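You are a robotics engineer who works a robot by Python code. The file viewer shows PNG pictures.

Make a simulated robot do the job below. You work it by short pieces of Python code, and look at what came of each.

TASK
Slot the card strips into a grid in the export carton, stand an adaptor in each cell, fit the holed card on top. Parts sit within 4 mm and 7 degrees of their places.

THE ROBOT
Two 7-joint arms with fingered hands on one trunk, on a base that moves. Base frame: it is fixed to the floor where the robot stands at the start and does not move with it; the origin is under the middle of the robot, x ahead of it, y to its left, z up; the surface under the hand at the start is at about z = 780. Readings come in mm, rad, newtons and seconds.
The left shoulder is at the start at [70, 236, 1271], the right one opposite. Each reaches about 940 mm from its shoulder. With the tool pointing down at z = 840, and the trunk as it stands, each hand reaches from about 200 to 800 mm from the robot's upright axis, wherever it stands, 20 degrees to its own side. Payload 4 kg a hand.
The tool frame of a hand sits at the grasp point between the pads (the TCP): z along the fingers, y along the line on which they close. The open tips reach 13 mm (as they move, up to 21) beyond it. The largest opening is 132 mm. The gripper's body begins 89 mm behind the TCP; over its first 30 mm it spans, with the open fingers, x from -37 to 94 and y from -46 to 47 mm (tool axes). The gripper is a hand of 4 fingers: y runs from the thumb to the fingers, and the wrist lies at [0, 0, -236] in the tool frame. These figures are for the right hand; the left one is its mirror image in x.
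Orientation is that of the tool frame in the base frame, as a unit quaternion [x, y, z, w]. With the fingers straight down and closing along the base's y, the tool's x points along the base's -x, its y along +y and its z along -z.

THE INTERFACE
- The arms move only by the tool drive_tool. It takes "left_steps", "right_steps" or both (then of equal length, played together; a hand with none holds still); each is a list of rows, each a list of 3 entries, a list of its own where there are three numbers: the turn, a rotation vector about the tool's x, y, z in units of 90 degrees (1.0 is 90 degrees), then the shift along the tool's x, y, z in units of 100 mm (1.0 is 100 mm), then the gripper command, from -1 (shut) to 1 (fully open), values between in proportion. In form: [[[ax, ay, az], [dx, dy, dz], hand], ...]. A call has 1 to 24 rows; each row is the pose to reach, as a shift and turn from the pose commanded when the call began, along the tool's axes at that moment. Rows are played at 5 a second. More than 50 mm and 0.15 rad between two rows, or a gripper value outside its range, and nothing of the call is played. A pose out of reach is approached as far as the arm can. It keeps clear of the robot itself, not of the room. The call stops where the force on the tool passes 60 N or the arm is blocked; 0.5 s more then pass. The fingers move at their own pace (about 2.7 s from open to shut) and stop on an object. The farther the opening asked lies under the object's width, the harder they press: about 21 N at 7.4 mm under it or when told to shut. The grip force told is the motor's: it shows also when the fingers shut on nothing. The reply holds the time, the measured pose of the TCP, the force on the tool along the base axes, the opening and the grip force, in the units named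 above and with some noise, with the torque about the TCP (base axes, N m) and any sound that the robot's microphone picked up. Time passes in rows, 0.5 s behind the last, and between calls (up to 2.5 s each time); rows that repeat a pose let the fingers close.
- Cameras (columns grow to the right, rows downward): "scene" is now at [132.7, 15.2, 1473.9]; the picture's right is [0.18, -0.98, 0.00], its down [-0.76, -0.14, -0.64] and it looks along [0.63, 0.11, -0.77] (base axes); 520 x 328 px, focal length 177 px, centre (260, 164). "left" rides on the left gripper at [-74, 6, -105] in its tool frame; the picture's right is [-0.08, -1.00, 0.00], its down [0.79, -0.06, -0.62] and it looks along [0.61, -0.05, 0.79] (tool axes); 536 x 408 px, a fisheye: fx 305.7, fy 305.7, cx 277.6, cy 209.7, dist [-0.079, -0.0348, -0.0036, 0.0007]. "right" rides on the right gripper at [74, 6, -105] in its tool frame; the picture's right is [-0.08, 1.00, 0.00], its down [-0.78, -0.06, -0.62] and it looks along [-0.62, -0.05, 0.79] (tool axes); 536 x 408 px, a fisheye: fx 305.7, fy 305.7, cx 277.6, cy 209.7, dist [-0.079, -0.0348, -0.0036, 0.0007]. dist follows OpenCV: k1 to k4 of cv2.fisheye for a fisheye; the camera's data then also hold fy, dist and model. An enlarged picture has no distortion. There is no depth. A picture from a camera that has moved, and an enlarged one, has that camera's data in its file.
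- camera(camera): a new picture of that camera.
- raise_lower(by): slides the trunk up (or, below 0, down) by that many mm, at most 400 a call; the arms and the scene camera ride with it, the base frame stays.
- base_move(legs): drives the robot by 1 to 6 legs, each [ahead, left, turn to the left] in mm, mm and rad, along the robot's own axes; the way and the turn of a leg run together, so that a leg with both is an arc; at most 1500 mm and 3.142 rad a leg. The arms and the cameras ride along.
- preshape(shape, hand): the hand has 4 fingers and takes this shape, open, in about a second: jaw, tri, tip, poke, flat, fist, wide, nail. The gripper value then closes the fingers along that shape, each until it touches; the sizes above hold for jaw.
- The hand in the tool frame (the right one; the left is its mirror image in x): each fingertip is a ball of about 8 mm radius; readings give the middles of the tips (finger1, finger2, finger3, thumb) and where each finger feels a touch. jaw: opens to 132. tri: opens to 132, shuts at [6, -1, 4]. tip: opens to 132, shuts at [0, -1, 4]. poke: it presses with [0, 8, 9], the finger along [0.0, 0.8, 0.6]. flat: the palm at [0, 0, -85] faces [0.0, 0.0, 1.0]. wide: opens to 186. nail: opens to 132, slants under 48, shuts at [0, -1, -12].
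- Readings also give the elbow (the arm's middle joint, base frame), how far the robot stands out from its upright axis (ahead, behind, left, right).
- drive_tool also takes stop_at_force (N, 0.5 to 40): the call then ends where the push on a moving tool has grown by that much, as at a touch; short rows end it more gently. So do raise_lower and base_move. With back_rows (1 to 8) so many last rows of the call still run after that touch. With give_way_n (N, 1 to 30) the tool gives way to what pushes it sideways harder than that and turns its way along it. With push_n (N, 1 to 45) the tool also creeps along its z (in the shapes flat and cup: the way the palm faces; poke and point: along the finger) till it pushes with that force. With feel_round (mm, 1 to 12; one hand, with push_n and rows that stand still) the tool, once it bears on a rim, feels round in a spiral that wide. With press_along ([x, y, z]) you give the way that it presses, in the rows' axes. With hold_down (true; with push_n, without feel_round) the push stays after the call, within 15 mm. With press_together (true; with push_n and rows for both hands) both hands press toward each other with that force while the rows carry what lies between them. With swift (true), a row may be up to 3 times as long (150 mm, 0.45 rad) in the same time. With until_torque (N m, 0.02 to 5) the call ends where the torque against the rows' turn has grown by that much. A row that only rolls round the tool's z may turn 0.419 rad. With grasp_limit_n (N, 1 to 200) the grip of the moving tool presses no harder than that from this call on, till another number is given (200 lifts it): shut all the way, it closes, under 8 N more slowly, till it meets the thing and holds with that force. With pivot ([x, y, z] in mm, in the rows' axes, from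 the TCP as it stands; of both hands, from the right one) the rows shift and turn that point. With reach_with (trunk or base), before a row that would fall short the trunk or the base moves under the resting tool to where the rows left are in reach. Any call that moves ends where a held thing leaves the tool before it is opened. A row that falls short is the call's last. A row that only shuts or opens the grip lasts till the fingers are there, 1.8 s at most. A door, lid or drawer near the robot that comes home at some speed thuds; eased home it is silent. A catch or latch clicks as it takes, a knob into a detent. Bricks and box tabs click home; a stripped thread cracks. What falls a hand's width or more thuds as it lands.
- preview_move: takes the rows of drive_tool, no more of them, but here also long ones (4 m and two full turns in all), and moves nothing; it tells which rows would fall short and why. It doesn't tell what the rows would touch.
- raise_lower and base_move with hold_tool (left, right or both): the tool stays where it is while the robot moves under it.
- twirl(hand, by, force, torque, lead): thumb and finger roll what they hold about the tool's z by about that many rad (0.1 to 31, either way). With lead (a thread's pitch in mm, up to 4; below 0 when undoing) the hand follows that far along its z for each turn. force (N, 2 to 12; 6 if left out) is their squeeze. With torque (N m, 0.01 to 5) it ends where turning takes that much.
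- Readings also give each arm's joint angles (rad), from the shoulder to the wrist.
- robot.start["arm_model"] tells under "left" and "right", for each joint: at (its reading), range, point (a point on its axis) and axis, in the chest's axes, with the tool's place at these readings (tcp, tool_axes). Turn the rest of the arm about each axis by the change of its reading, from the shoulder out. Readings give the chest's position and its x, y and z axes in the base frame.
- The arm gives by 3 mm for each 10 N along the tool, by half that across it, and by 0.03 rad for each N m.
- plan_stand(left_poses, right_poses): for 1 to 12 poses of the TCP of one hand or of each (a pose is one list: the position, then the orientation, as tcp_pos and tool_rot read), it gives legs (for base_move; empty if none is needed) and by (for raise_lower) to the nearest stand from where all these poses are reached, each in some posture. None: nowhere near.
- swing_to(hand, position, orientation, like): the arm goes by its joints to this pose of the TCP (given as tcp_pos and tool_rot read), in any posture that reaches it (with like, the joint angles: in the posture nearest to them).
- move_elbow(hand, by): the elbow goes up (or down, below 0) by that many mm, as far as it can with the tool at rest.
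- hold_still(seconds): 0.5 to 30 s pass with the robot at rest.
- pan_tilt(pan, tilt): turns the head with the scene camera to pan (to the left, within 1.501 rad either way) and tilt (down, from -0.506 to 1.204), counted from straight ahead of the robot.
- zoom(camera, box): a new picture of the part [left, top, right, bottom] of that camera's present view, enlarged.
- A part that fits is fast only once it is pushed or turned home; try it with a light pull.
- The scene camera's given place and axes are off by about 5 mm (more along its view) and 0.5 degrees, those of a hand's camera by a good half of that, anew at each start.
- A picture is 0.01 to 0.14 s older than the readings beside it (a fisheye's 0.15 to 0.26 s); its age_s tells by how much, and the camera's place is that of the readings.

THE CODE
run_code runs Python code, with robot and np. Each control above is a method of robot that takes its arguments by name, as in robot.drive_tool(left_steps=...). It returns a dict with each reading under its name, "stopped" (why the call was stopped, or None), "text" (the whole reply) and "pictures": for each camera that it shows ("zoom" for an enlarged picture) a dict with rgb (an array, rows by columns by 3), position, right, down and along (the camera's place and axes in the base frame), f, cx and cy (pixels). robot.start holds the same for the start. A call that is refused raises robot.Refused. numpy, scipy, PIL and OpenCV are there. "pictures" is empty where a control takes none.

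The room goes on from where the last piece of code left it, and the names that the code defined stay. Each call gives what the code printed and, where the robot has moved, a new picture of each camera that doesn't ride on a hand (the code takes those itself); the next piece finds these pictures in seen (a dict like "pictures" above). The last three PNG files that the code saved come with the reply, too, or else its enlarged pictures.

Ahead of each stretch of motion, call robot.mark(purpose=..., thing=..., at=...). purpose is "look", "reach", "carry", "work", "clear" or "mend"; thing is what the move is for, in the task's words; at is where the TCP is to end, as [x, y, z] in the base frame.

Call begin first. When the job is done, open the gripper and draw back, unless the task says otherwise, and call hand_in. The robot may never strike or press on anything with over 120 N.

Request:
begin()

```text
The code runs in /workdir/runs/start0.
clock: 0.0
left_tcp_pos: [426.4, 363.0, 1047.9]
left_tool_rot: [0.0, 1.0, -0.001, -0.002]
left_wrist_force: [1.3, -0.7, 0.3]
left_ft_torque: [0.02, 0.01, 0.03]
left_opening: 131.9
left_gripper_force: 0.1
left_shape: jaw
left_fingertips: [[-23.0, 73.9, 5.6], [-0.7, 74.6, 4.8], [23.1, 73.8, 4.8], [-0.8, -75.8, 3.9]]
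left_joint angles: [-0.377, 2.306, 0.274, 2.171, -0.998, 0.431, -2.166]
left_elbow: [185.9, 488.0, 1480.8]
right_tcp_pos: [546.4, -118.9, 1065.7]
right_tool_rot: [0.0, 1.0, -0.002, -0.001]
right_wrist_force: [1.0, -1.3, -0.2]
right_ft_torque: [0.02, 0.01, -0.03]
right_opening: 131.8
right_gripper_force: 0.2
right_shape: jaw
right_fingertips: [[22.4, 73.8, 5.1], [-0.1, 73.9, 4.5], [-23.0, 73.8, 5.3], [0.2, -74.9, 3.8]]
right_joint angles: [1.983, 0.429, -1.833, 1.642, -1.461, 0.365, 1.185]
right_elbow: [370.6, -350.8, 1392.6]
trunk travel left (down, up): [-750.0, 190.0]
robot x, y, heading: [-0.6, 0.1, -0.004]
stands out: [597.0, 288.0, 573.0, 425.0]
chest position: [4.6, 1.0, 1270.2]
chest axes: [[1.0, 0.0, -0.0034], [0.0, 1.0, -0.0009], [0.0034, 0.0009, 1.0]]
head pan, tilt: [0.176, 0.878]
at 0 s; pictures: scene
```

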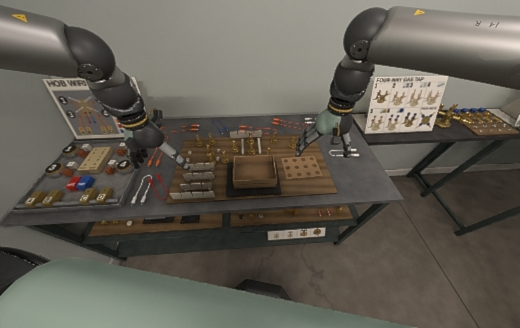

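```python
from PIL import Image
import json
print(robot.start.keys())
r=robot.zoom(camera="scene", box=[160,115,350,215])
p=r['pictures']['zoom']
print({k:v for k,v in p.items() if k!='rgb'}, p['rgb'].shape)
print(r['text'])
print(robot.start['arm_model'])
```

```text
dict_keys(['stopped', 'text', 'clock', 'left_tcp_pos', 'left_tool_rot', 'left_wrist_force', 'left_ft_torque', 'left_opening', 'left_gripper_force', 'left_shape', 'left_fingertips', 'left_joint angles', 'left_elbow', 'right_tcp_pos', 'right_tool_rot', 'right_wrist_force', 'right_ft_torque', 'right_opening', 'right_gripper_force', 'right_shape', 'right_fingertips', 'right_joint angles', 'right_elbow', 'trunk travel left (down, up)', 'robot x, y, heading', 'stands out', 'chest position', 'chest axes', 'head pan, tilt', 'pictures', 'arm_model'])
{'position': array([ 132.7,   15.2, 1473.9]), 'right': array([ 1.752e-01, -9.845e-01,  3.000e-04]), 'down': array([-0.7598, -0.1354, -0.6359]), 'along': array([ 0.6261,  0.1112, -0.7718]), 'f': 483.4, 'cx': 273.7, 'cy': 161.3, 'age_s': 0.046} (328, 520, 3)
2.74 times; it has an f, cx and cy of its own
{'left': {'at': [-0.37751, 2.30575, 0.27437, 2.17067, -0.99868, 0.43092, -2.1663], 'range': [[-1.15192, 2.96706], [-0.40143, 2.56563], [-2.56563, 2.56563], [0.03491, 2.51327], [-1.46608, 1.46608], [-2.00713, 2.00713], [-3.00197, 3.00197]], 'point': [[65.7, 161.1, 0.6], [65.7, 234.4, 0.7], [91.2, 311.6, 65.8], [181.2, 486.2, 212.6], [390.2, 343.0, 88.9], [417.8, 361.4, 17.8], [418.1, 361.5, -37.2]], 'axis': [[0.0, -1.0, -0.0009], [0.9308, 0.0003, -0.3654], [-0.245, -0.7413, -0.6248], [-0.0088, 0.6461, -0.7632], [-0.7495, -0.5095, -0.4227], [-0.5613, 0.8276, -0.0023], [-0.0058, -0.0012, 1.0]], 'slides': [False, False, False, False, False, False, False], 'tcp': [419.1, 361.7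, -218.6], 'tool_axes': [[-1.0, -0.0004, -0.0058], [-0.0004, 1.0, 0.0012], [0.0058, 0.0012, -1.0]]}, 'right': {'at': [1.98357, 0.42883, -1.8326, 1.64253, -1.46102, 0.36442, 1.1849], 'range': [[-1.15192, 2.96706], [-0.40143, 2.56563], [-2.56563, 2.56563], [0.03491, 2.51327], [-1.46608, 1.46608], [-2.00713, 2.00713], [-3.00197, 3.00197]], 'point': [[65.7, -163.4, 0.4], [65.7, -236.7, 0.3], [152.4, -280.0, 38.6], [369.5, -353.6, 125.5], [511.8, -110.8, 108.9], [538.1, -121.3, 35.7], [538.4, -121.3, -19.3]], 'axis': [[0.0, -1.0, -0.0009], [0.4042, 0.0008, -0.9147], [0.8319, -0.4161, 0.3672], [-0.292, 0.2346, 0.9272], [0.8635, -0.3521, 0.361], [0.3767, 0.9263, 0.0024], [0.0056, 0.0004, -1.0]], 'slides': [False, False, False, False, False, False, False], 'tcp': [539.4, -121.2, -200.6], 'tool_axes': [[-1.0, 0.0004, -0.0056], [0.0004, 1.0, 0.0004], [0.0056, 0.0004, -1.0]]}}
at 0 s; pictures: 002_zoom.png
```

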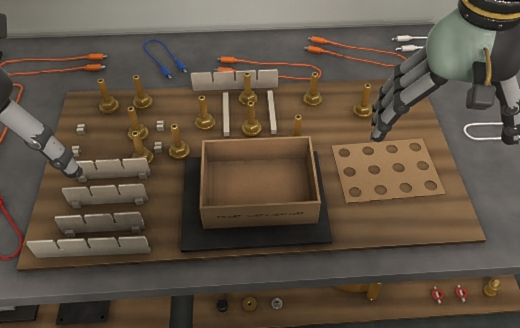

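```python
import cv2
def save(p,name,scale=2):
    im=Image.fromarray(p['rgb']); im=im.resize((im.width*scale,im.height*scale),Image.LANCZOS); im.save(name)
Z={}
for n,b in [('a',[165,155,235,205]),('b',[178,128,258,178]),('c',[225,125,305,175])]:
    r=robot.zoom(camera="scene", box=b); Z[n]=r['pictures']['zoom']; save(Z[n],f'z{n}.png')
```

```text
at 0 s; pictures: za.png, zb.png, zc.png
```

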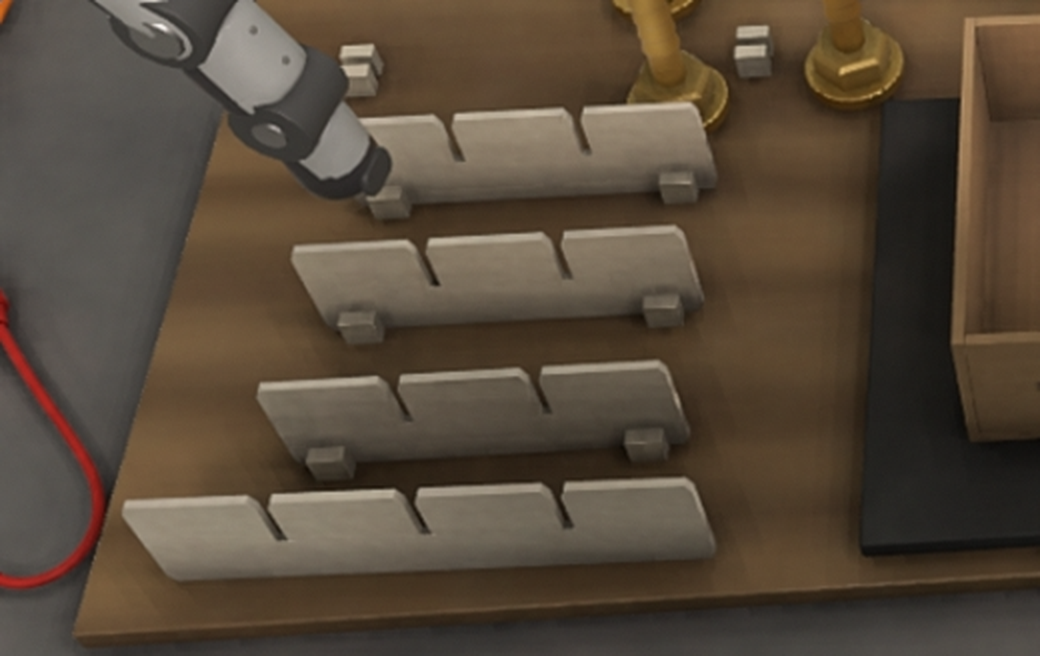

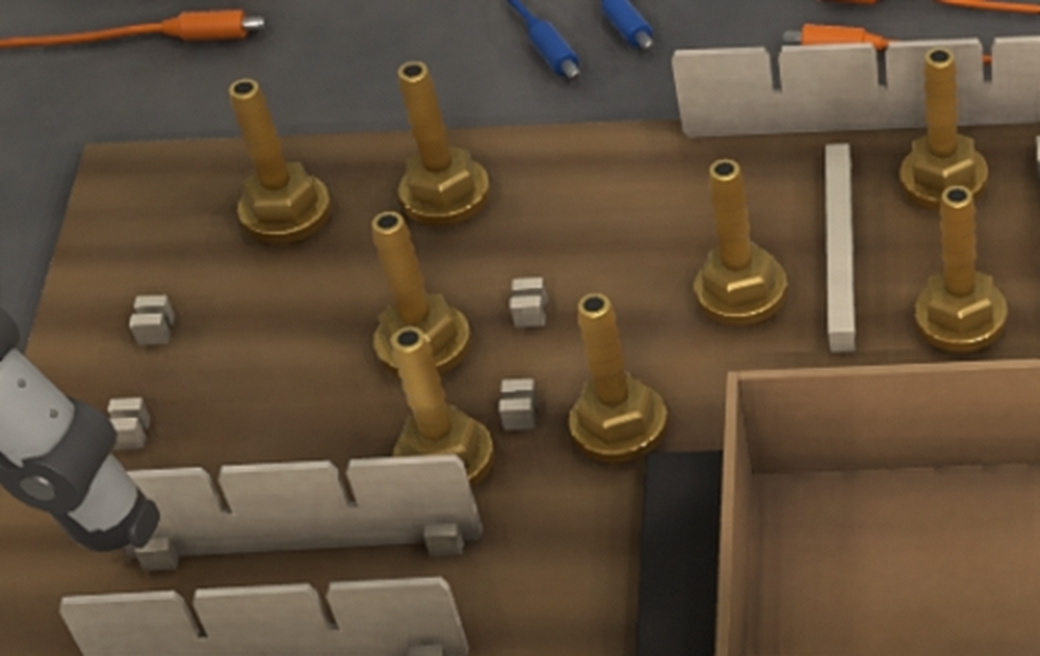

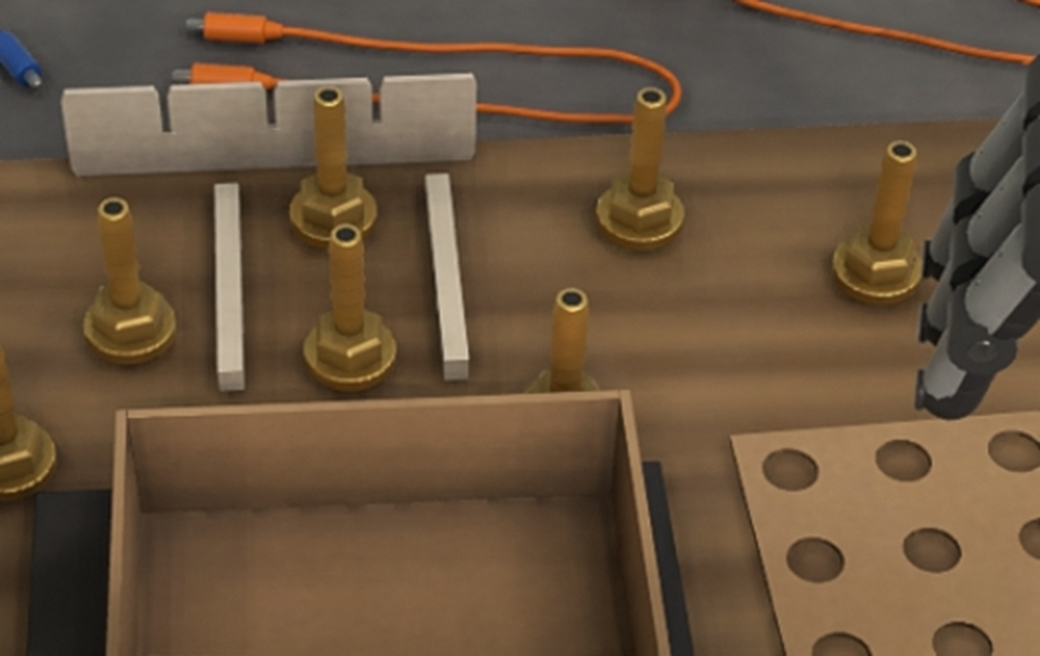

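```python
for c in ['left','right']:
    r=robot.camera(camera=c); Z[c]=r['pictures'][c]; save(Z[c],f'{c}.png'); print({k:v for k,v in Z[c].items() if k!='rgb'})
r=robot.zoom(camera="scene", box=[222,145,332,205]); Z['d']=r['pictures']['zoom']; save(Z['d'],'zd.png')
```

```text
{'position': array([ 500.5,  369.9, 1152.3]), 'right': array([ 0.0779, -0.997 ,  0.0013]), 'down': array([-0.7843, -0.0604,  0.6175]), 'along': array([-0.6155, -0.049 , -0.7865]), 'f': 305.7, 'cx': 277.6, 'cy': 209.7, 'fy': 305.7, 'dist': array([-0.079 , -0.0348, -0.0036,  0.0007]), 'model': 'fisheye', 'age_s': 0.243}
{'position': array([ 473.8, -113.3, 1171. ]), 'right': array([ 0.0775,  0.997 , -0.0014]), 'down': array([ 0.7851, -0.0602,  0.6164]), 'along': array([ 0.6145, -0.0488, -0.7874]), 'f': 305.7, 'cx': 277.6, 'cy': 209.7, 'fy': 305.7, 'dist': array([-0.079 , -0.0348, -0.0036,  0.0007]), 'model': 'fisheye', 'age_s': 0.185}
at 0 s; pictures: left.png, right.png, zd.png
```

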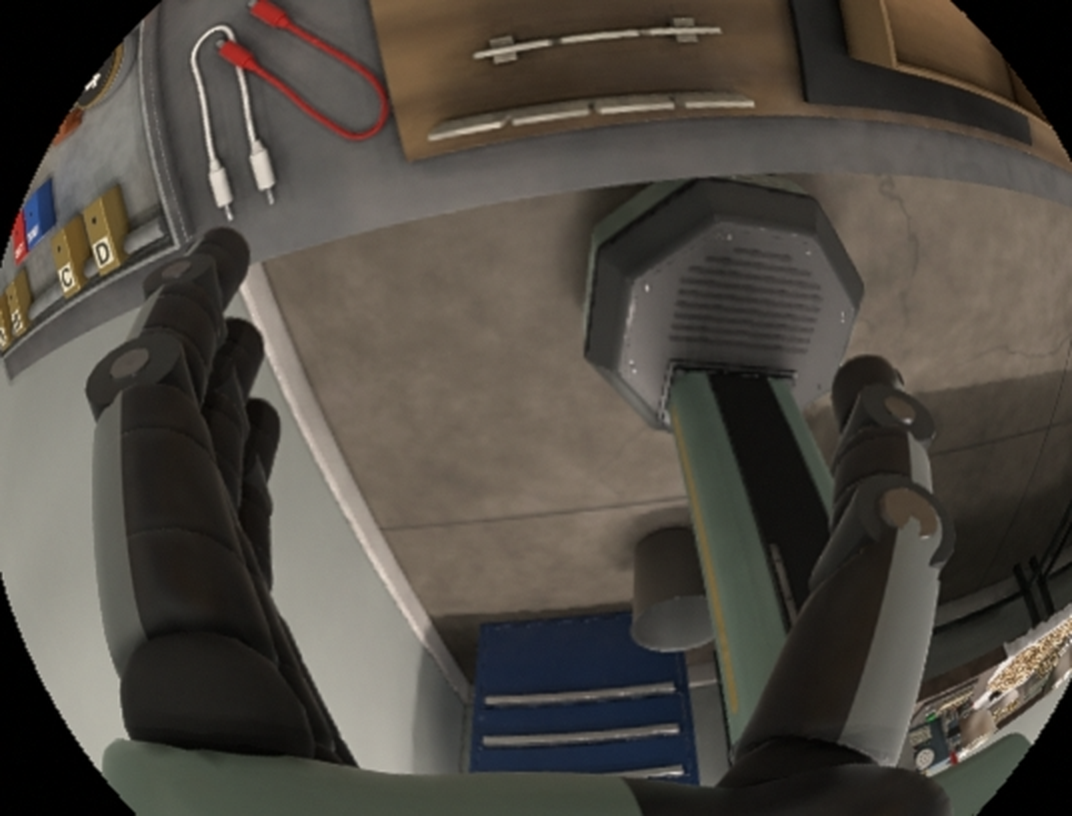

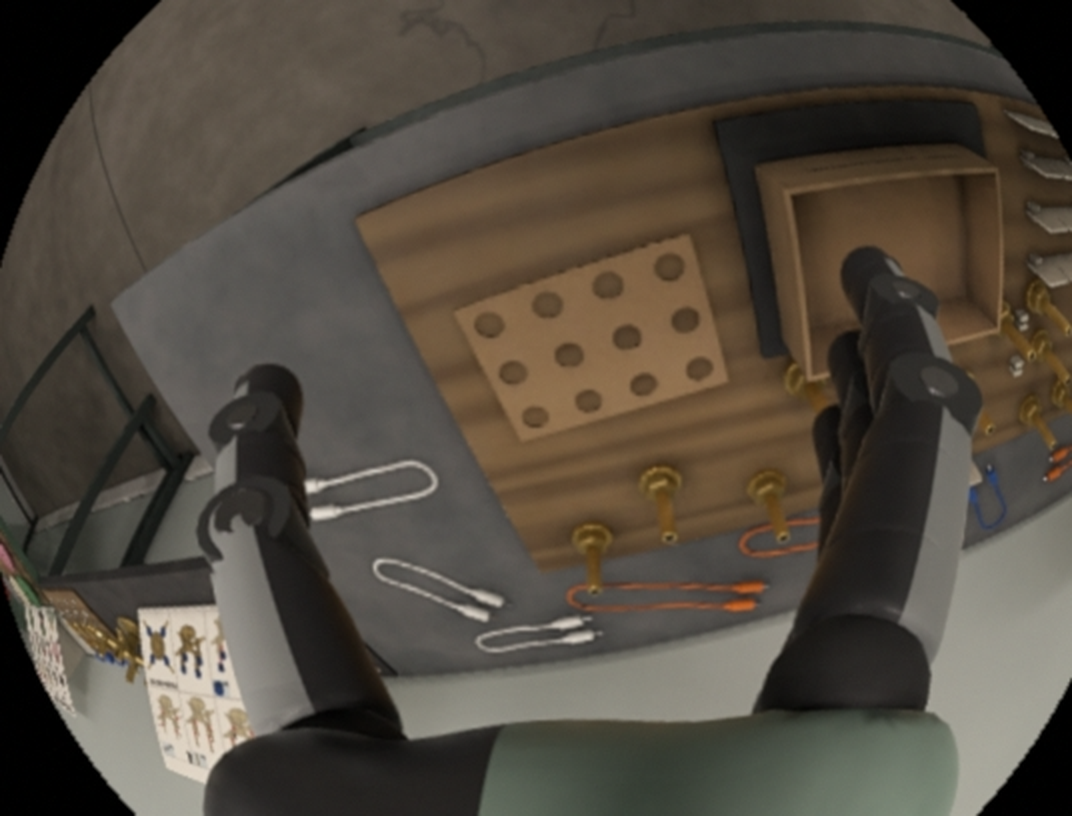

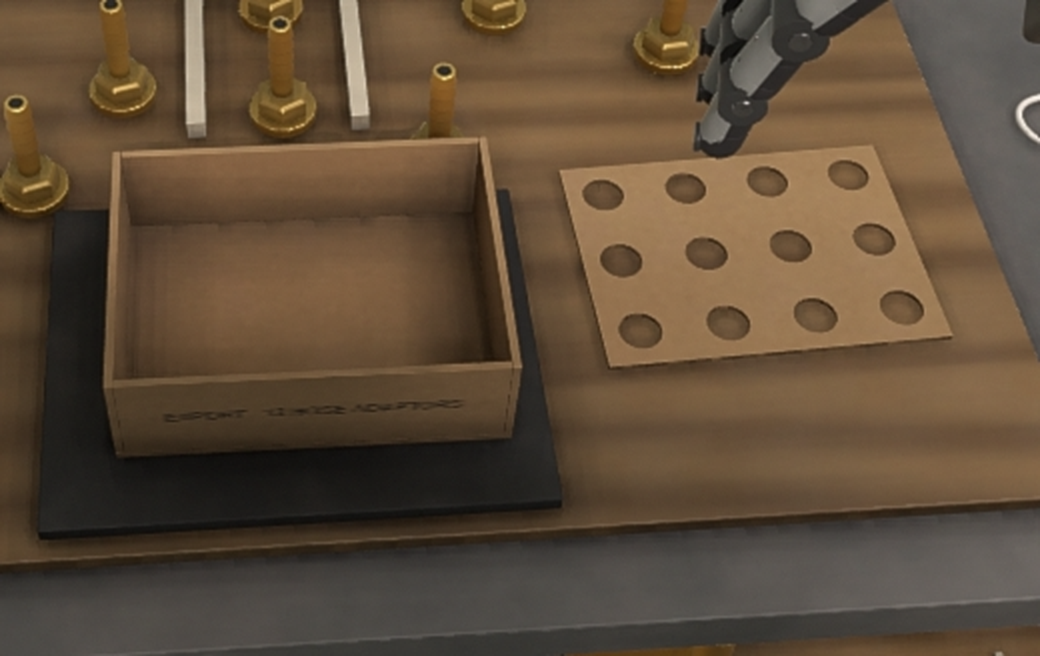

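```python
for n,c,b in [('r1','right',[350,40,510,200]),('r2','right',[215,100,385,230]),('l1','left',[200,0,400,90])]:
    r=robot.zoom(camera=c, box=b); Z[n]=r['pictures']['zoom']; save(Z[n],f'{n}.png'); print(Z[n]['rgb'].shape,{k:v for k,v in Z[n].items() if k!='rgb'})
```

```text
(536, 536, 3) {'position': array([ 473.8, -113.3, 1171. ]), 'right': array([ 0.0775,  0.997 , -0.0014]), 'down': array([ 0.7851, -0.0602,  0.6164]), 'along': array([ 0.6145, -0.0488, -0.7874]), 'f': 376.9, 'cx': -91.7, 'cy': 503.1, 'age_s': 0.185}
(536, 536, 3) {'position': array([ 473.8, -113.3, 1171. ]), 'right': array([ 0.0775,  0.997 , -0.0014]), 'down': array([ 0.7851, -0.0602,  0.6164]), 'along': array([ 0.6145, -0.0488, -0.7874]), 'f': 869.4, 'cx': 192.1, 'cy': 412.6, 'age_s': 0.185}
(536, 536, 3) {'position': array([ 500.5,  369.9, 1152.3]), 'right': array([ 0.0779, -0.997 ,  0.0013]), 'down': array([-0.7843, -0.0604,  0.6175]), 'along': array([-0.6155, -0.049 , -0.7865]), 'f': 575.4, 'cx': 197.0, 'cy': 678.9, 'age_s': 0.243}
at 0 s; pictures: r1.png, r2.png, l1.png
```

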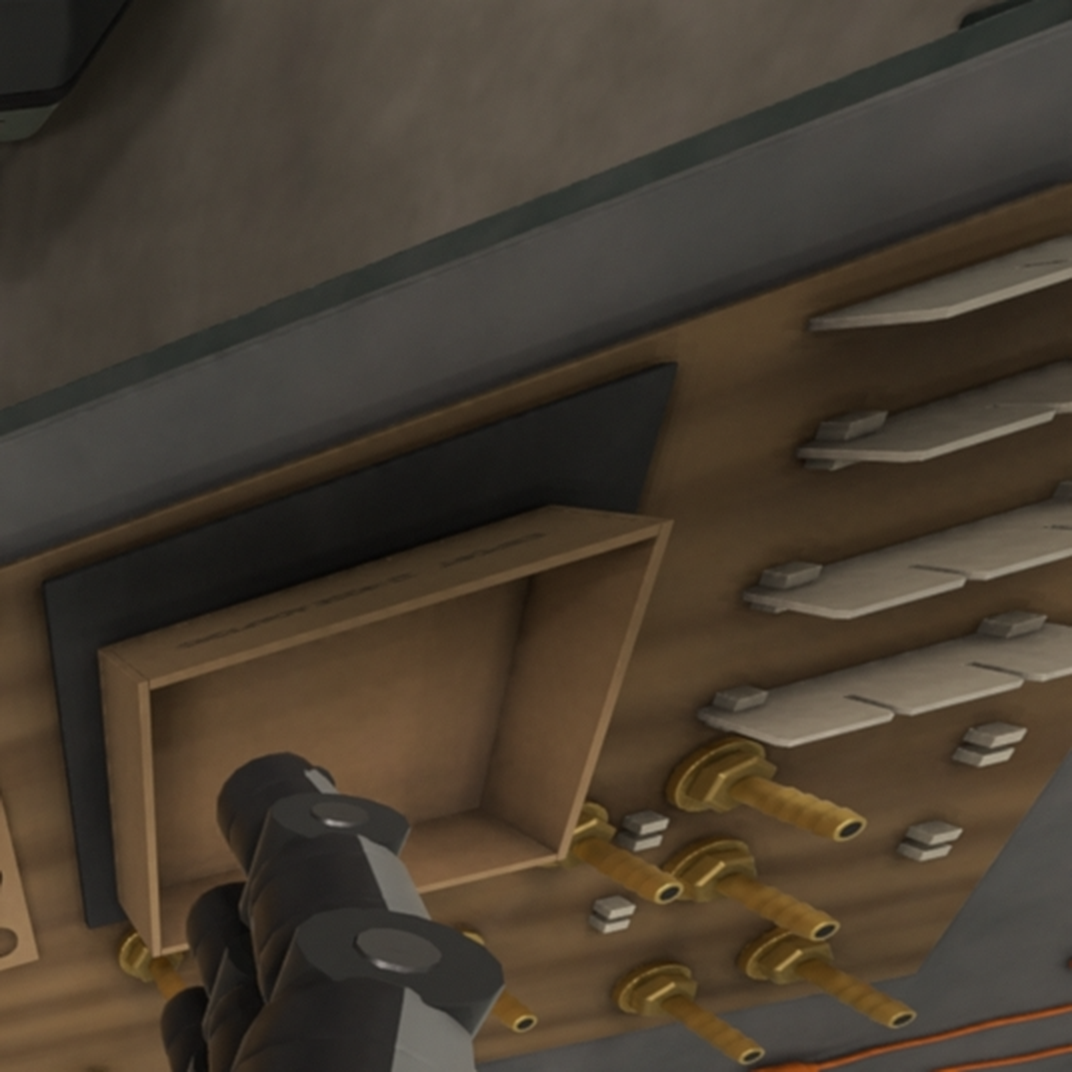

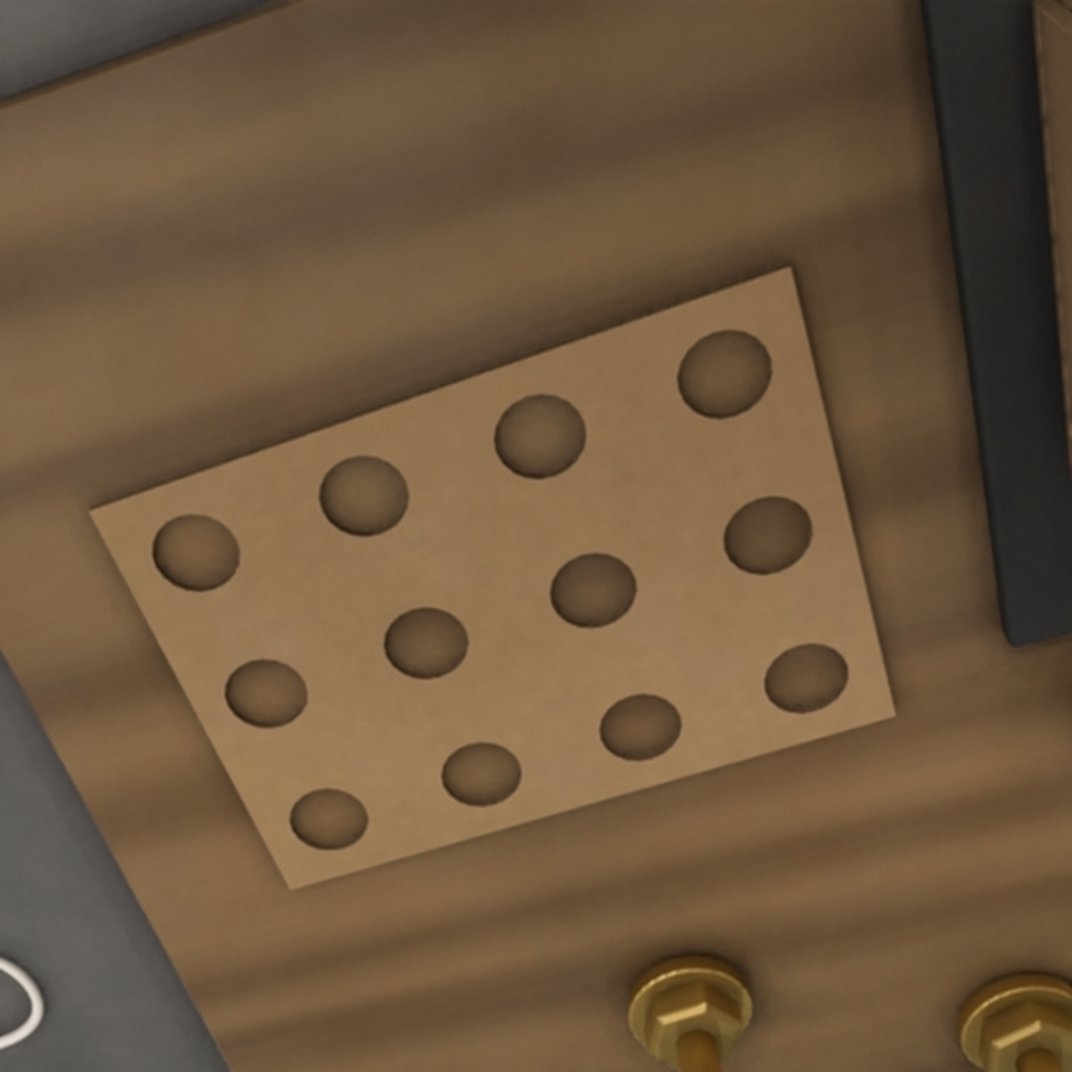

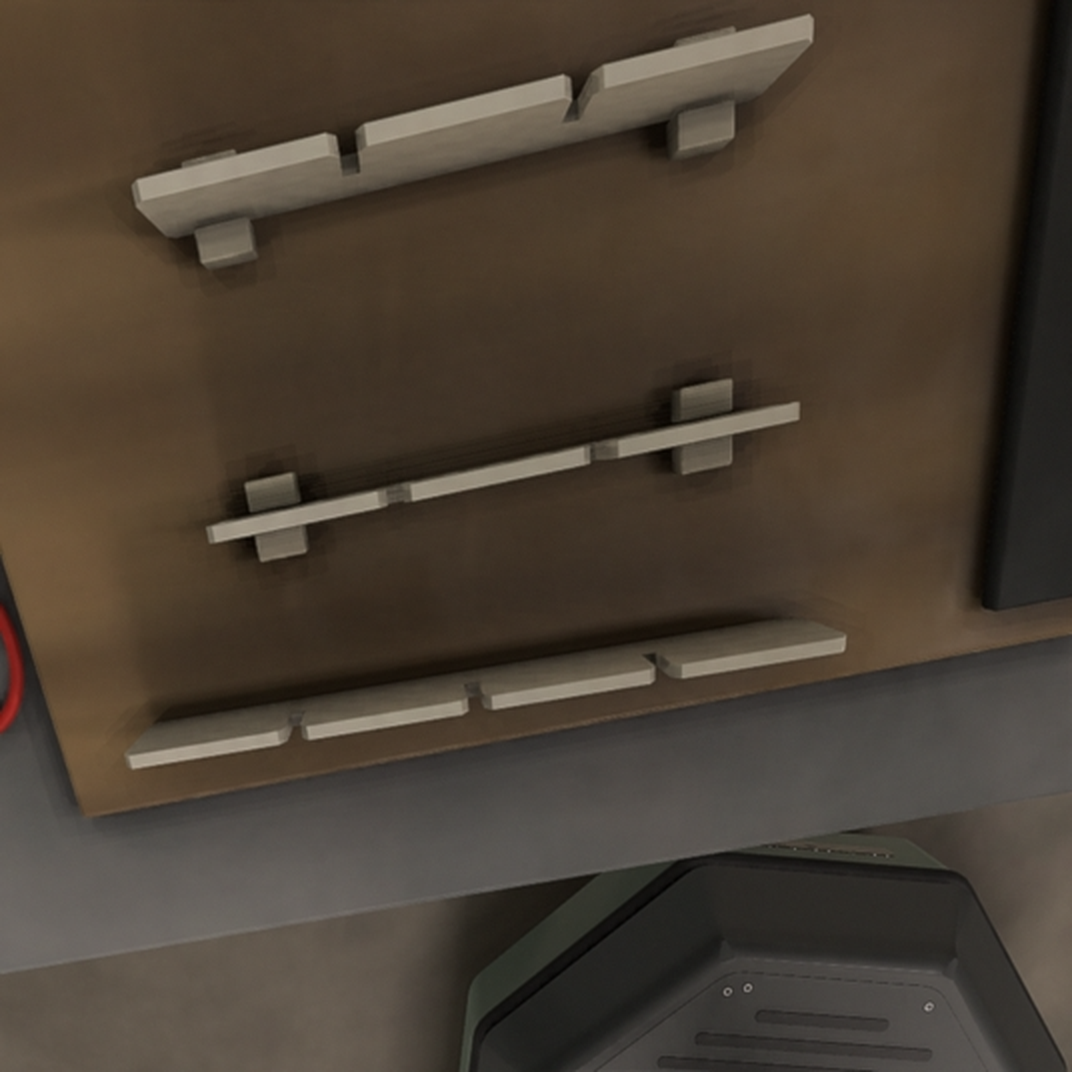

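```python
np.set_printoptions(precision=1,suppress=True,linewidth=150)
def ray(p,u,v,s=2):
    u=u/s; v=v/s
    if p.get('model')=='fisheye':
        K=np.array([[p['f'],0,p['cx']],[0,p['fy'],p['cy']],[0,0,1]])
        x,y=cv2.fisheye.undistortPoints(np.array([[[u,v]]],float),K,np.array(p['dist'],float))[0,0]
    else:
        x=(u-p['cx'])/p['f']; y=(v-p['cy'])/p['f']
    d=np.array(p['along'])+x*np.array(p['right'])+y*np.array(p['down'])
    return np.array(p['position'],float), d/np.linalg.norm(d)
def onz(p,u,v,z,s=2):
    o,d=ray(p,u,v,s); return o+d*(z-o[2])/d[2]
def tri(*obs):
    A=np.zeros((3,3));b=np.zeros(3);rs=[]
    for (p,u,v) in obs:
        o,d=ray(p,u,v); M=np.eye(3)-np.outer(d,d); A+=M;b+=M@o; rs.append((o,M))
    X=np.linalg.solve(A,b); return X,[round(float(np.linalg.norm(M@(X-o))),1) for o,M in rs]
def proj(p,X,s=2):
    X=np.atleast_2d(np.array(X,float))-p['position']
    x=X@p['right'];y=X@p['down'];z=X@p['along']
    if p.get('model')=='fisheye':
        r=np.hypot(x,y);th=np.arctan2(r,z);k=p['dist'];td=th*(1+k[0]*th**2+k[1]*th**4+k[2]*th**6+k[3]*th**8)
        return np.c_[p['cx']+p['f']*td*x/r,p['cy']+p['fy']*td*y/r]*s
    return np.c_[p['cx']+p['f']*x/z,p['cy']+p['f']*y/z]*s
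T={
'card FL':[('d',609,366),('r2',791,267)],
'card FR':[('d',951,336),('r2',90,511)],
'card BL':[('d',559,170),('r2',895,715)],
'card BR':[('d',874,146),('r2',291,889)],
'carton top FL':[('d',104,388),('r1',673,521)],
'carton top FR':[('d',521,368),('r1',139,682)],
'carton top BL':[('d',112,152),('r1',566,862)],
'carton top BR':[('d',487,138),('r1',152,955)],
'carton bot FL':[('d',117,457),('r1',556,505)],
'carton bot FR':[('d',512,437),('r1',99,650)],
'mat FL':[('d',39,531),('r1',676,364)],
'mat FR':[('d',561,501),('r1',45,581)],
'long1 topL':[('a',125,502),('l1',131,762)],
'long1 topR':[('a',692,480),('l1',843,645),('r1',945,312)],
'long1 botR':[('a',715,550),('r1',812,326)],
's1 topL':[('a',260,385),('l1',212,535)],
's1 topR':[('a',663,363),('l1',797,411),('r1',922,455)],
's2 topL':[('a',294,248),('l1',139,191)],
's2 topR':[('a',680,228),('l1',810,25),('r1',843,613)],
's3 topR':[('a',695,104),('r1',782,742)],
'board FL':[('a',76,636),('l1',86,815)],
'ad1':[('b',408,338),('r1',849,828)],
'ad2':[('b',594,305),('r1',670,892)],
'ad3':[('b',388,221),('r1',824,931)],
'ad4':[('b',244,89),('r1',902,1018)],
'ad5':[('b',413,71),('r1',751,1055)],
'ad6':[('b',724,169),('r1',523,1023)],
}
for k,o in T.items(): print(k,*tri(*[(Z[n],u,v) for n,u,v in o]))
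```

```text
card FL [631.2 -27.7 769.4] [3.3, 3.3]
card FR [ 674.2 -198.9  780.9] [4.1, 4.1]
card BL [770.3  12.1 757.5] [2.4, 2.4]
card BR [ 834.5 -169.8  743. ] [3.1, 3.1]
carton top FL [530.4 203.2 838.6] [1.8, 1.8]
carton top FR [573.8  16.4 838.7] [2.9, 2.9]
carton top BL [674.8 240.3 835.4] [0.6, 0.6]
carton top BR [720.6  51.7 830.7] [2.2, 2.2]
carton bot FL [529.7 203.6 780.8] [1.4, 1.4]
carton bot FR [574.2  16.6 780.2] [2.4, 2.4]
mat FL [485.3 229.1 778.3] [2.0, 2.0]
mat FR [543.1 -11.3 779.3] [3.3, 3.3]
long1 topL [432.2 434.9 840.9] [7.0, 7.0]
long1 topR [473.3 265.6 833.5] [7.9, 4.7, 4.8]
long1 botR [477.4 279.8 772.7] [1.7, 1.7]
s1 topL [479.3 413.2 843.1] [6.5, 6.5]
s1 topR [513.8 289.4 833.7] [8.5, 5.1, 4.7]
s2 topL [531.1 425.2 846.3] [6.7, 6.7]
s2 topR [567.8 302.9 832.2] [9.0, 5.3, 5.1]
s3 topR [632.1 333.6 813.6] [2.5, 2.5]
board FL [406.8 458.7 791.5] [7.4, 7.4]
ad1 [665.2 360.3 839.8] [1.8, 1.8]
ad2 [694.4 297.  839.8] [1.4, 1.4]
ad3 [724.6 390.9 839.3] [1.1, 1.1]
ad4 [789.6 478.5 838.6] [0.7, 0.7]
ad5 [813.6 414.  837.6] [0.7, 0.7]
ad6 [780.3 270.4 835.6] [1.1, 1.1]
at 0 s; pictures: none, as the robot has not moved
```

```python
import time
for n,c,b in [('l2','left',[290,0,370,40]),('s2','scene',[225,118,275,148]),('s3','scene',[275,150,330,185])]:
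    r=robot.zoom(camera=c, box=b); Z[n]=r['pictures']['zoom']; save(Z[n],f'{n}.png'); print(Z[n]['rgb'].shape,{k:v for k,v in Z[n].items() if k!='rgb'})
```

```text
(536, 536, 3) {'position': array([ 500.5,  369.9, 1152.3]), 'right': array([ 0.1, -1. ,  0. ]), 'down': array([-0.8, -0.1,  0.6]), 'along': array([-0.6, -0. , -0.8]), 'f': 1446.7, 'cx': -68.0, 'cy': 1419.1, 'age_s': 0.243}
(328, 520, 3) {'position': array([ 132.7,   15.2, 1473.9]), 'right': array([ 0.2, -1. ,  0. ]), 'down': array([-0.8, -0.1, -0.6]), 'along': array([ 0.6,  0.1, -0.8]), 'f': 1836.7, 'cx': 364.0, 'cy': 486.4, 'age_s': 0.046}
(328, 520, 3) {'position': array([ 132.7,   15.2, 1473.9]), 'right': array([ 0.2, -1. ,  0. ]), 'down': array([-0.8, -0.1, -0.6]), 'along': array([ 0.6,  0.1, -0.8]), 'f': 1655.1, 'cx': -138.3, 'cy': 131.2, 'age_s': 0.046}
at 0 s; pictures: l2.png, s2.png, s3.png
```

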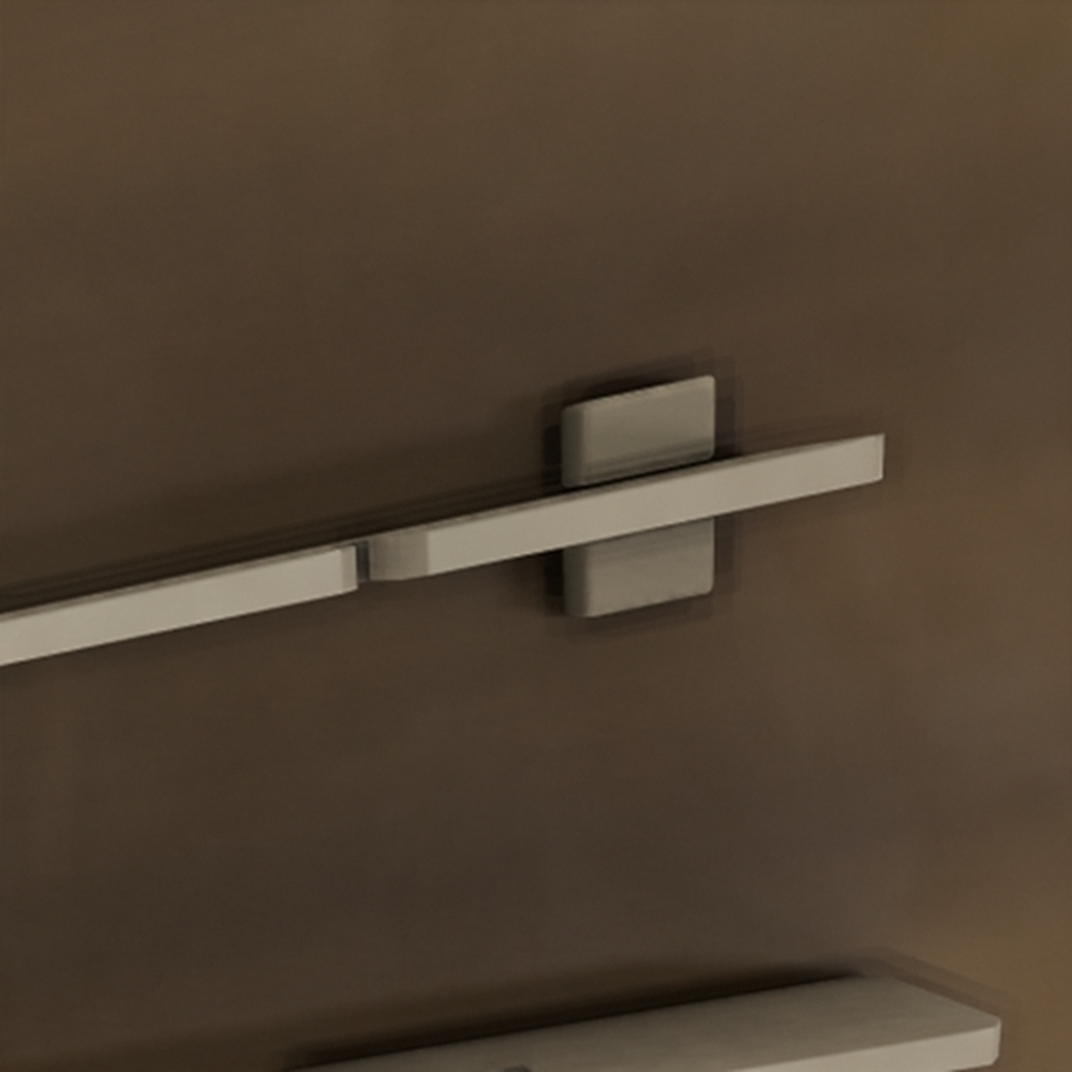

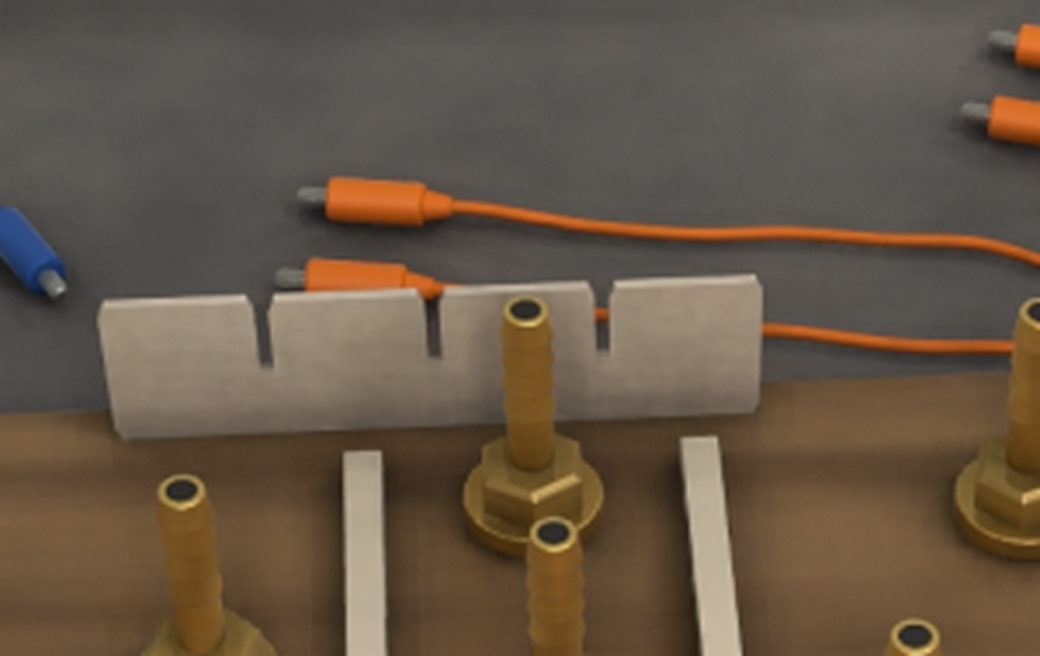

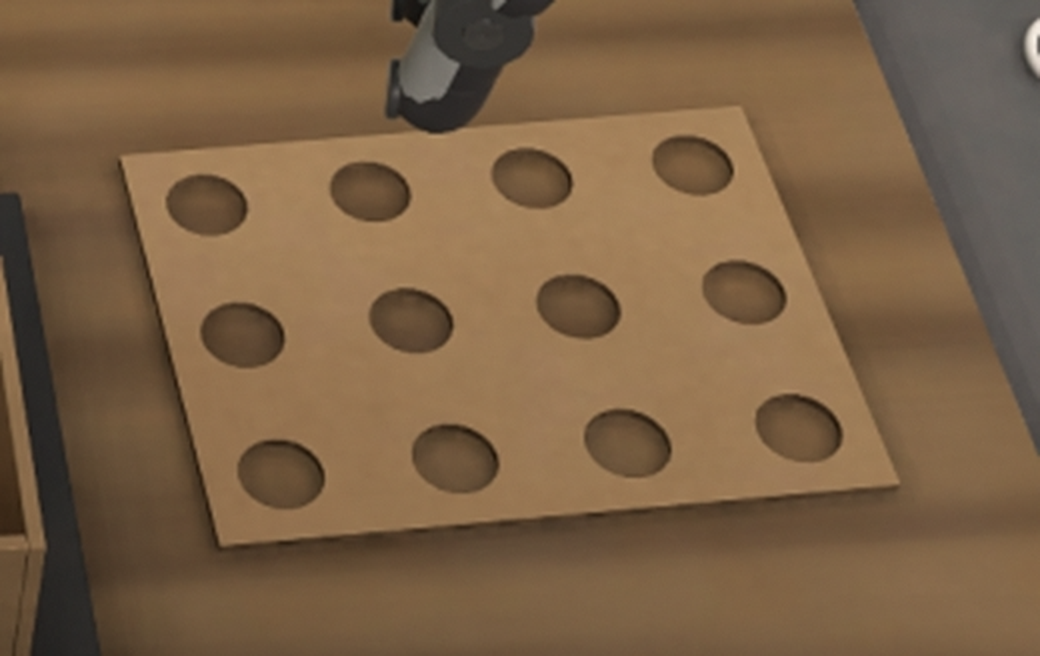

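```python
np.set_printoptions(precision=2,suppress=True,linewidth=150)
from scipy.spatial.transform import Rotation as Rot, Slerp
from scipy.optimize import least_squares
def corr(p,c):
    q=dict(p); M=np.c_[p['right'],p['down'],p['along']]
    U,_,Vt=np.linalg.svd(M); M=U@Vt
    q['position']=np.array(p['position'],float)+M@c[:3]
    M2=M@Rot.from_rotvec(np.radians(c[3:6])).as_matrix()
    q['right'],q['down'],q['along']=M2.T
    return q
camof=lambda n: 'left' if n[0]=='l' else 'right' if n[0]=='r' else 'scene'
T2=dict(T)
T2['card FL']=T['card FL']+[('s3',220,546)];T2['card FR']=T['card FR']+[('s3',899,484)]
T2['card BL']=T['card BL']+[('s3',120,157)];T2['card BR']=T['card BR']+[('s3',740,106)]
T2['ad10']=[('c',651,97),('right',783,537)]
T2['ad11']=[('c',901,151),('right',670,538)]
T2['board FR']=[('right',356,218)]
T2['holder1']=[('b',517,388),('r1',648,823)]
grp={'card':['card FL','card FR','card BL','card BR'],'ctop':[k for k in T if 'carton top' in k],'cbot':['carton bot FL','carton bot FR','mat FL','mat FR'],
     'stop':['long1 topL','long1 topR','s1 topL','s1 topR','s2 topL','s2 topR','s3 topR'],'ad':[k for k in T2 if k.startswith('ad')],'board':['board FL','board FR','long1 botR']}
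del T2['holder1']
names=list(T2)
X0=[]
for k in names:
    o=T2[k]
    X0.append(tri(*[(Z[n],u,v) for n,u,v in o])[0] if len(o)>1 else onz(Z[o[0][0]],o[0][1],o[0][2],780))
def res(x,pr=False):
    C={'scene':x[0:6],'left':x[6:12],'right':x[12:18]}; X=x[18:].reshape(-1,3); r=[]
    r+=list(C['scene']/[4,4,6,.4,.4,.4])+list(C['left']/[2,2,3,.25,.25,.25])+list(C['right']/[2,2,3,.25,.25,.25])
    P=dict(zip(names,X))
    for k in names:
        for n,u,v in T2[k]:
            e=proj(corr(Z[n],C[camof(n)]),P[k])[0]-[u,v]; r+=list(e/2)
            if pr and np.abs(e).max()>3: print(k,n,e)
    for g,ks in grp.items():
        z=np.array([P[k][2] for k in ks]); r+=list((z-z.mean())/0.4)
    r.append((P['card FL'][2]-P['board FL'][2]-2)/1)
    for a in ['FL','FR']: r+=list((P['carton top '+a][:2]-P['carton bot '+a][:2])/0.4)
    return np.array(r)
s=least_squares(res,np.r_[np.zeros(18),np.ravel(X0)]); res(s.x,True)
print(s.cost,s.x[:18].reshape(3,6))
P0=dict(zip(names,s.x[18:].reshape(-1,3)))
for k in names: print(k,P0[k])
CAL={'scene':s.x[0:6].copy(),'left':s.x[6:12].copy(),'right':s.x[12:18].copy()}
```

```text
18.96804221312979 [[ 1.23  2.93  6.97  0.2   0.64 -0.05]
 [-0.62 -0.69  0.38 -0.04 -0.05 -0.06]
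 [-0.36  0.73 -3.34 -0.12  0.09 -0.11]]
card FL [621.06 -33.9  790.44]
card FR [ 669.82 -201.51  790.44]
card BL [745.63   2.42 790.38]
card BR [ 794.48 -165.4   790.43]
carton top FL [525.16 189.81 853.75]
carton top FR [567.47   9.49 853.8 ]
carton top BL [662.46 223.18 853.83]
carton top BR [703.11  41.21 853.81]
carton bot FL [525.02 189.95 797.44]
carton bot FR [567.55   9.47 797.35]
mat FL [481.77 213.33 797.16]
mat FR [537.57 -17.59 797.25]
long1 topL [435.49 431.3  834.25]
long1 topR [473.79 261.97 834.06]
long1 botR [474.33 263.85 789.01]
s1 topL [483.25 410.15 834.16]
s1 topR [514.37 285.67 834.25]
s2 topL [536.93 423.44 834.12]
s2 topR [568.31 298.99 833.79]
s3 topR [621.38 311.61 833.88]
board FL [410.34 453.82 788.64]
ad1 [653.3  337.88 857.9 ]
ad2 [681.1  277.28 857.98]
ad3 [709.59 366.57 857.96]
ad4 [770.89 449.31 857.98]
ad5 [793.28 387.12 857.95]
ad6 [760.17 249.21 857.86]
ad10 [862.38  52.31 857.91]
ad11 [847.84 -49.14 857.92]
board FR [ 588.39 -260.24  788.83]
at 0 s; pictures: none, as the robot has not moved
```

```python
TH=np.radians(13.7)
def C(n): return corr(Z[n],CAL[camof(n)])
Aw=np.array([np.cos(TH),np.sin(TH),0]);Bw=np.array([-np.sin(TH),np.cos(TH),0]);Zw=np.array([0,0,1.])
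RW=np.c_[Aw,Bw,Zw]
toW=lambda X: np.array(X)@RW
toB=lambda w: RW@np.array(w,float)
for k in names: print(k,toW(P0[k]))
for k,(n,u,v,z) in {'ad7':('c',328,96,858),'ad8':('c',345,235,858),'ad9':('c',571,298,858),'l2L':('s2',105,302,834),'l2R':('s2',756,278,834),'l2bL':('s2',122,438,789),'l2bR':('s2',755,412,789),
   'sl1':('s2',261,296,834),'sl2':('s2',431,290,834),'sl3':('s2',602,283,834),'slb1a':('s2',259,366,812),'slb1b':('s2',273,366,812),'fl a':('s2',463,495,793),'fl b':('s2',603,493,793),'st a':('s2',503,330,853),'st b':('s2',551,330,853),
   'rail1':('c',226,185,799),'rail1n':('c',232,372,799),'rail2':('c',437,175,799),'ad12':('right',594,589,858),'h a':('s3',237,474,790.4),'h b':('s3',325,474,790.4),'h2':('s3',455,458,790.4),
   'th a':('l2',430,530,834),'th b':('l2',430,576,834),'slot a':('l2',342,548,834),'slot b':('l2',428,531,834)}.items():
    print(k,toW(onz(C(n),u,v,z)))
AM=robot.start['arm_model']
def fk(h,q):
    m=AM[h]; Tm=np.eye(4); pts=[]
    for i in range(7):
        ax=np.array(m['axis'][i]);ax=ax/np.linalg.norm(ax);p=np.array(m['point'][i])
        pts.append(Tm[:3,:3]@p+Tm[:3,3])
        R=Rot.from_rotvec(ax*(q[i]-m['at'][i])).as_matrix();Ti=np.eye(4);Ti[:3,:3]=R;Ti[:3,3]=p-R@p;Tm=Tm@Ti
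    return Tm[:3,:3]@np.array(m['tcp'])+Tm[:3,3],Tm[:3,:3]@np.array(m['tool_axes']).T,np.array(pts)
def ik(h,p,R,q0,w=0.3):
    lo,hi=np.array(AM[h]['range']).T
    def f(q):
        pp,RR,_=fk(h,q); return np.r_[pp-p,Rot.from_matrix(RR@R.T).as_rotvec()*300,(q-q0)*w]
    s=least_squares(f,np.clip(q0,lo+.051,hi-.051),bounds=(lo+.05,hi-.05)); return s.x,np.linalg.norm(s.fun[:6])
def Rdown(ang):  # tool y at angle ang (deg) from +x of the frame, fingers down
    y=np.array([np.cos(np.radians(ang)),np.sin(np.radians(ang)),0]);z=np.array([0,0,-1.]);return np.c_[np.cross(y,z),y,z]
for h,p in [('left',[390,230,825-1270]),('left',[490,-30,840-1270]),('left',[720,250,850-1270]),('right',[490,-30,840-1270]),('right',[750,-20,825-1270])]:
    for ang in [0,90,180,270]:
        q0=np.array(AM[h]['at']); 
        q,e=ik(h,np.array(p),Rdown(ang),q0); print(h,p,ang,q,round(e,1),fk(h,q)[2][3])
```

```text
card FL [ 595.36 -180.02  790.44]
card FR [ 603.04 -354.41  790.44]
card BL [ 724.99 -174.25  790.38]
card BR [ 732.71 -348.85  790.43]
carton top FL [555.18  60.03 853.75]
carton top FR [ 553.57 -125.18  853.8 ]
carton top BL [696.47  59.93 853.83]
carton top BR [ 692.87 -126.49  853.81]
carton bot FL [555.07  60.2  797.44]
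carton bot FR [ 553.64 -125.21  797.35]
mat FL [518.59  93.15 797.16]
mat FR [ 518.11 -144.41  797.25]
long1 topL [525.25 315.89 834.25]
long1 topR [522.35 142.31 834.06]
long1 botR [523.32 144.   789.01]
s1 topL [566.64 284.02 834.16]
s1 topR [567.39 155.72 834.25]
s2 topL [621.94 284.22 834.12]
s2 topR [622.95 155.89 833.79]
s3 topR [677.51 155.58 833.88]
board FL [506.15 343.72 788.64]
ad1 [714.74 173.54 857.9 ]
ad2 [727.39 108.08 857.98]
ad3 [776.22 188.08 857.96]
ad4 [855.37 253.95 857.98]
ad5 [862.4  188.23 857.95]
ad6 [797.56  62.08 857.86]
ad10 [ 850.24 -153.42  857.91]
ad11 [ 812.08 -248.54  857.92]
board FR [ 510.02 -392.19  788.83]
ad7 [858.53 -22.63 858.  ]
ad8 [776.98 -26.33 858.  ]
ad9 [ 738.04 -109.19  858.  ]
l2L [896.89  87.28 834.  ]
l2R [896.65 -84.5  834.  ]
l2bL [893.96  87.99 789.  ]
l2bR [894.32 -84.74 789.  ]
sl1 [896.93  46.4  834.  ]
sl2 [896.76   1.65 834.  ]
sl3 [896.99 -43.59 834.  ]
slb1a [894.64  48.84 812.  ]
slb1b [894.42  45.11 812.  ]
fl a [861.55  -4.09 793.  ]
fl b [860.11 -41.41 793.  ]
st a [857.21 -16.88 853.  ]
st b [856.5  -29.04 853.  ]
rail1 [873.1   22.43 799.  ]
rail1n [763.44  20.7  799.  ]
rail2 [874.09 -68.05 799.  ]
ad12 [ 859.1  -325.51  858.  ]
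h a [ 616.76 -188.02  790.4 ]
h b [ 615.36 -210.25  790.4 ]
h2 [ 618.25 -244.17  790.4 ]
th a [568.7 193.1 834. ]
th b [565.57 193.23 834.  ]
slot a [568.69 200.63 834.  ]
slot b [568.66 193.28 834.  ]
left [390, 230, -445] 0 [-1.1   2.52  0.65  2.42 -0.92 -0.26 -2.95] 98.4 [337.68 422.33 111.9 ]
left [390, 230, -445] 90 [-1.1   2.52  0.44  2.2  -0.63 -0.11 -1.85] 26.5 [336.31 426.9  107.32]
left [390, 230, -445] 180 [-1.1   2.52  0.44  2.2  -0.63 -0.11 -0.28] 26.5 [336.31 426.91 107.32]
left [390, 230, -445] 270 [-1.1   2.52  0.44  2.2  -0.63 -0.11  1.29] 26.5 [336.31 426.9  107.32]
left [490, -30, -430] 0 [-1.1   2.52  0.91  2.26 -0.76 -0.03 -2.95] 209.9 [338.07 417.7  118.47]
left [490, -30, -430] 90 [-1.1   2.52  0.8   2.16 -0.64  0.02 -1.72] 192.6 [338.08 419.6  115.45]
left [490, -30, -430] 180 [-1.1   2.52  0.8   2.16 -0.64  0.02 -0.15] 192.6 [338.08 419.6  115.45]
left [490, -30, -430] 270 [-1.1   2.52  0.8   2.16 -0.64  0.02  1.42] 192.6 [338.08 419.6  115.45]
left [720, 250, -420] 0 [-1.1   2.52  0.68  1.86 -0.74 -0.05 -2.95] 257.3 [337.79 421.78 112.55]
left [720, 250, -420] 90 [-1.1   2.52  0.56  1.57 -0.59  0.28 -2.17] 143.9 [337.15 424.4  109.64]
left [720, 250, -420] 180 [-1.1   2.52  0.56  1.57 -0.59  0.28 -0.6 ] 143.8 [337.15 424.4  109.64]
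left [720, 250, -420] 270 [-1.1   2.52  0.56  1.57 -0.59  0.28  0.97] 143.8 [337.15 424.4  109.64]
right [490, -30, -430] 0 [ 1.46  0.24 -1.79  1.56 -1.33 -0.11  2.89] 0.0 [ 407.48 -289.44  -44.73]
right [490, -30, -430] 90 [ 1.57  0.21 -1.96  1.59 -1.19 -0.    1.38] 0.0 [ 411.67 -279.43   -9.81]
right [490, -30, -430] 180 [ 1.72  0.13 -2.18  1.63 -0.97  0.12 -0.08] 0.0 [ 412.01 -256.28   36.55]
right [490, -30, -430] 270 [ 1.9  -0.02 -2.46  1.68 -0.66  0.25 -1.48] 0.0 [ 401.77 -209.93   89.58]
right [750, -20, -445] 0 [ 1.44 -0.27 -2.52  0.33 -0.88  0.73  2.56] 54.0 [ 390.26 -127.34  -65.45]
right [750, -20, -445] 90 [ 1.44 -0.27 -2.52  0.33 -0.88  0.73  0.99] 54.0 [ 390.26 -127.35  -65.45]
right [750, -20, -445] 180 [ 1.44 -0.27 -2.52  0.33 -0.88  0.73 -0.58] 54.0 [ 390.26 -127.34  -65.44]
right [750, -20, -445] 270 [ 1.44 -0.27 -2.52  0.33 -0.88  0.73 -2.15] 54.0 [ 390.26 -127.33  -65.44]
at 0 s; pictures: none, as the robot has not moved
```

```python
r=robot.zoom(camera="scene", box=[60,170,420,320]); Z['e']=r['pictures']['zoom']; save(Z['e'],'e.png')
def quat(R): return Rot.from_matrix(R).as_quat().tolist()
def pose(w,Rw): return list(map(float,toB(w)))+quat(RW@Rw)
L=[pose([523,229,822],Rdown(0)),pose([855,254,846],Rdown(0)),pose([862,188,846],Rdown(0)),pose([647,-33,835],Rdown(0)),pose([580,35,860],Rdown(0))]
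Rr=[pose([896,0,822],Rdown(0)),pose([859,-325,846],Rdown(0)),pose([602,-33,835],Rdown(0)),pose([624,12,835],Rdown(90))]
r=robot.plan_stand(left_poses=L,right_poses=Rr); print(r['text'])
```

```text
legs: None
by: None
at 0 s; pictures: scene, e.png
```

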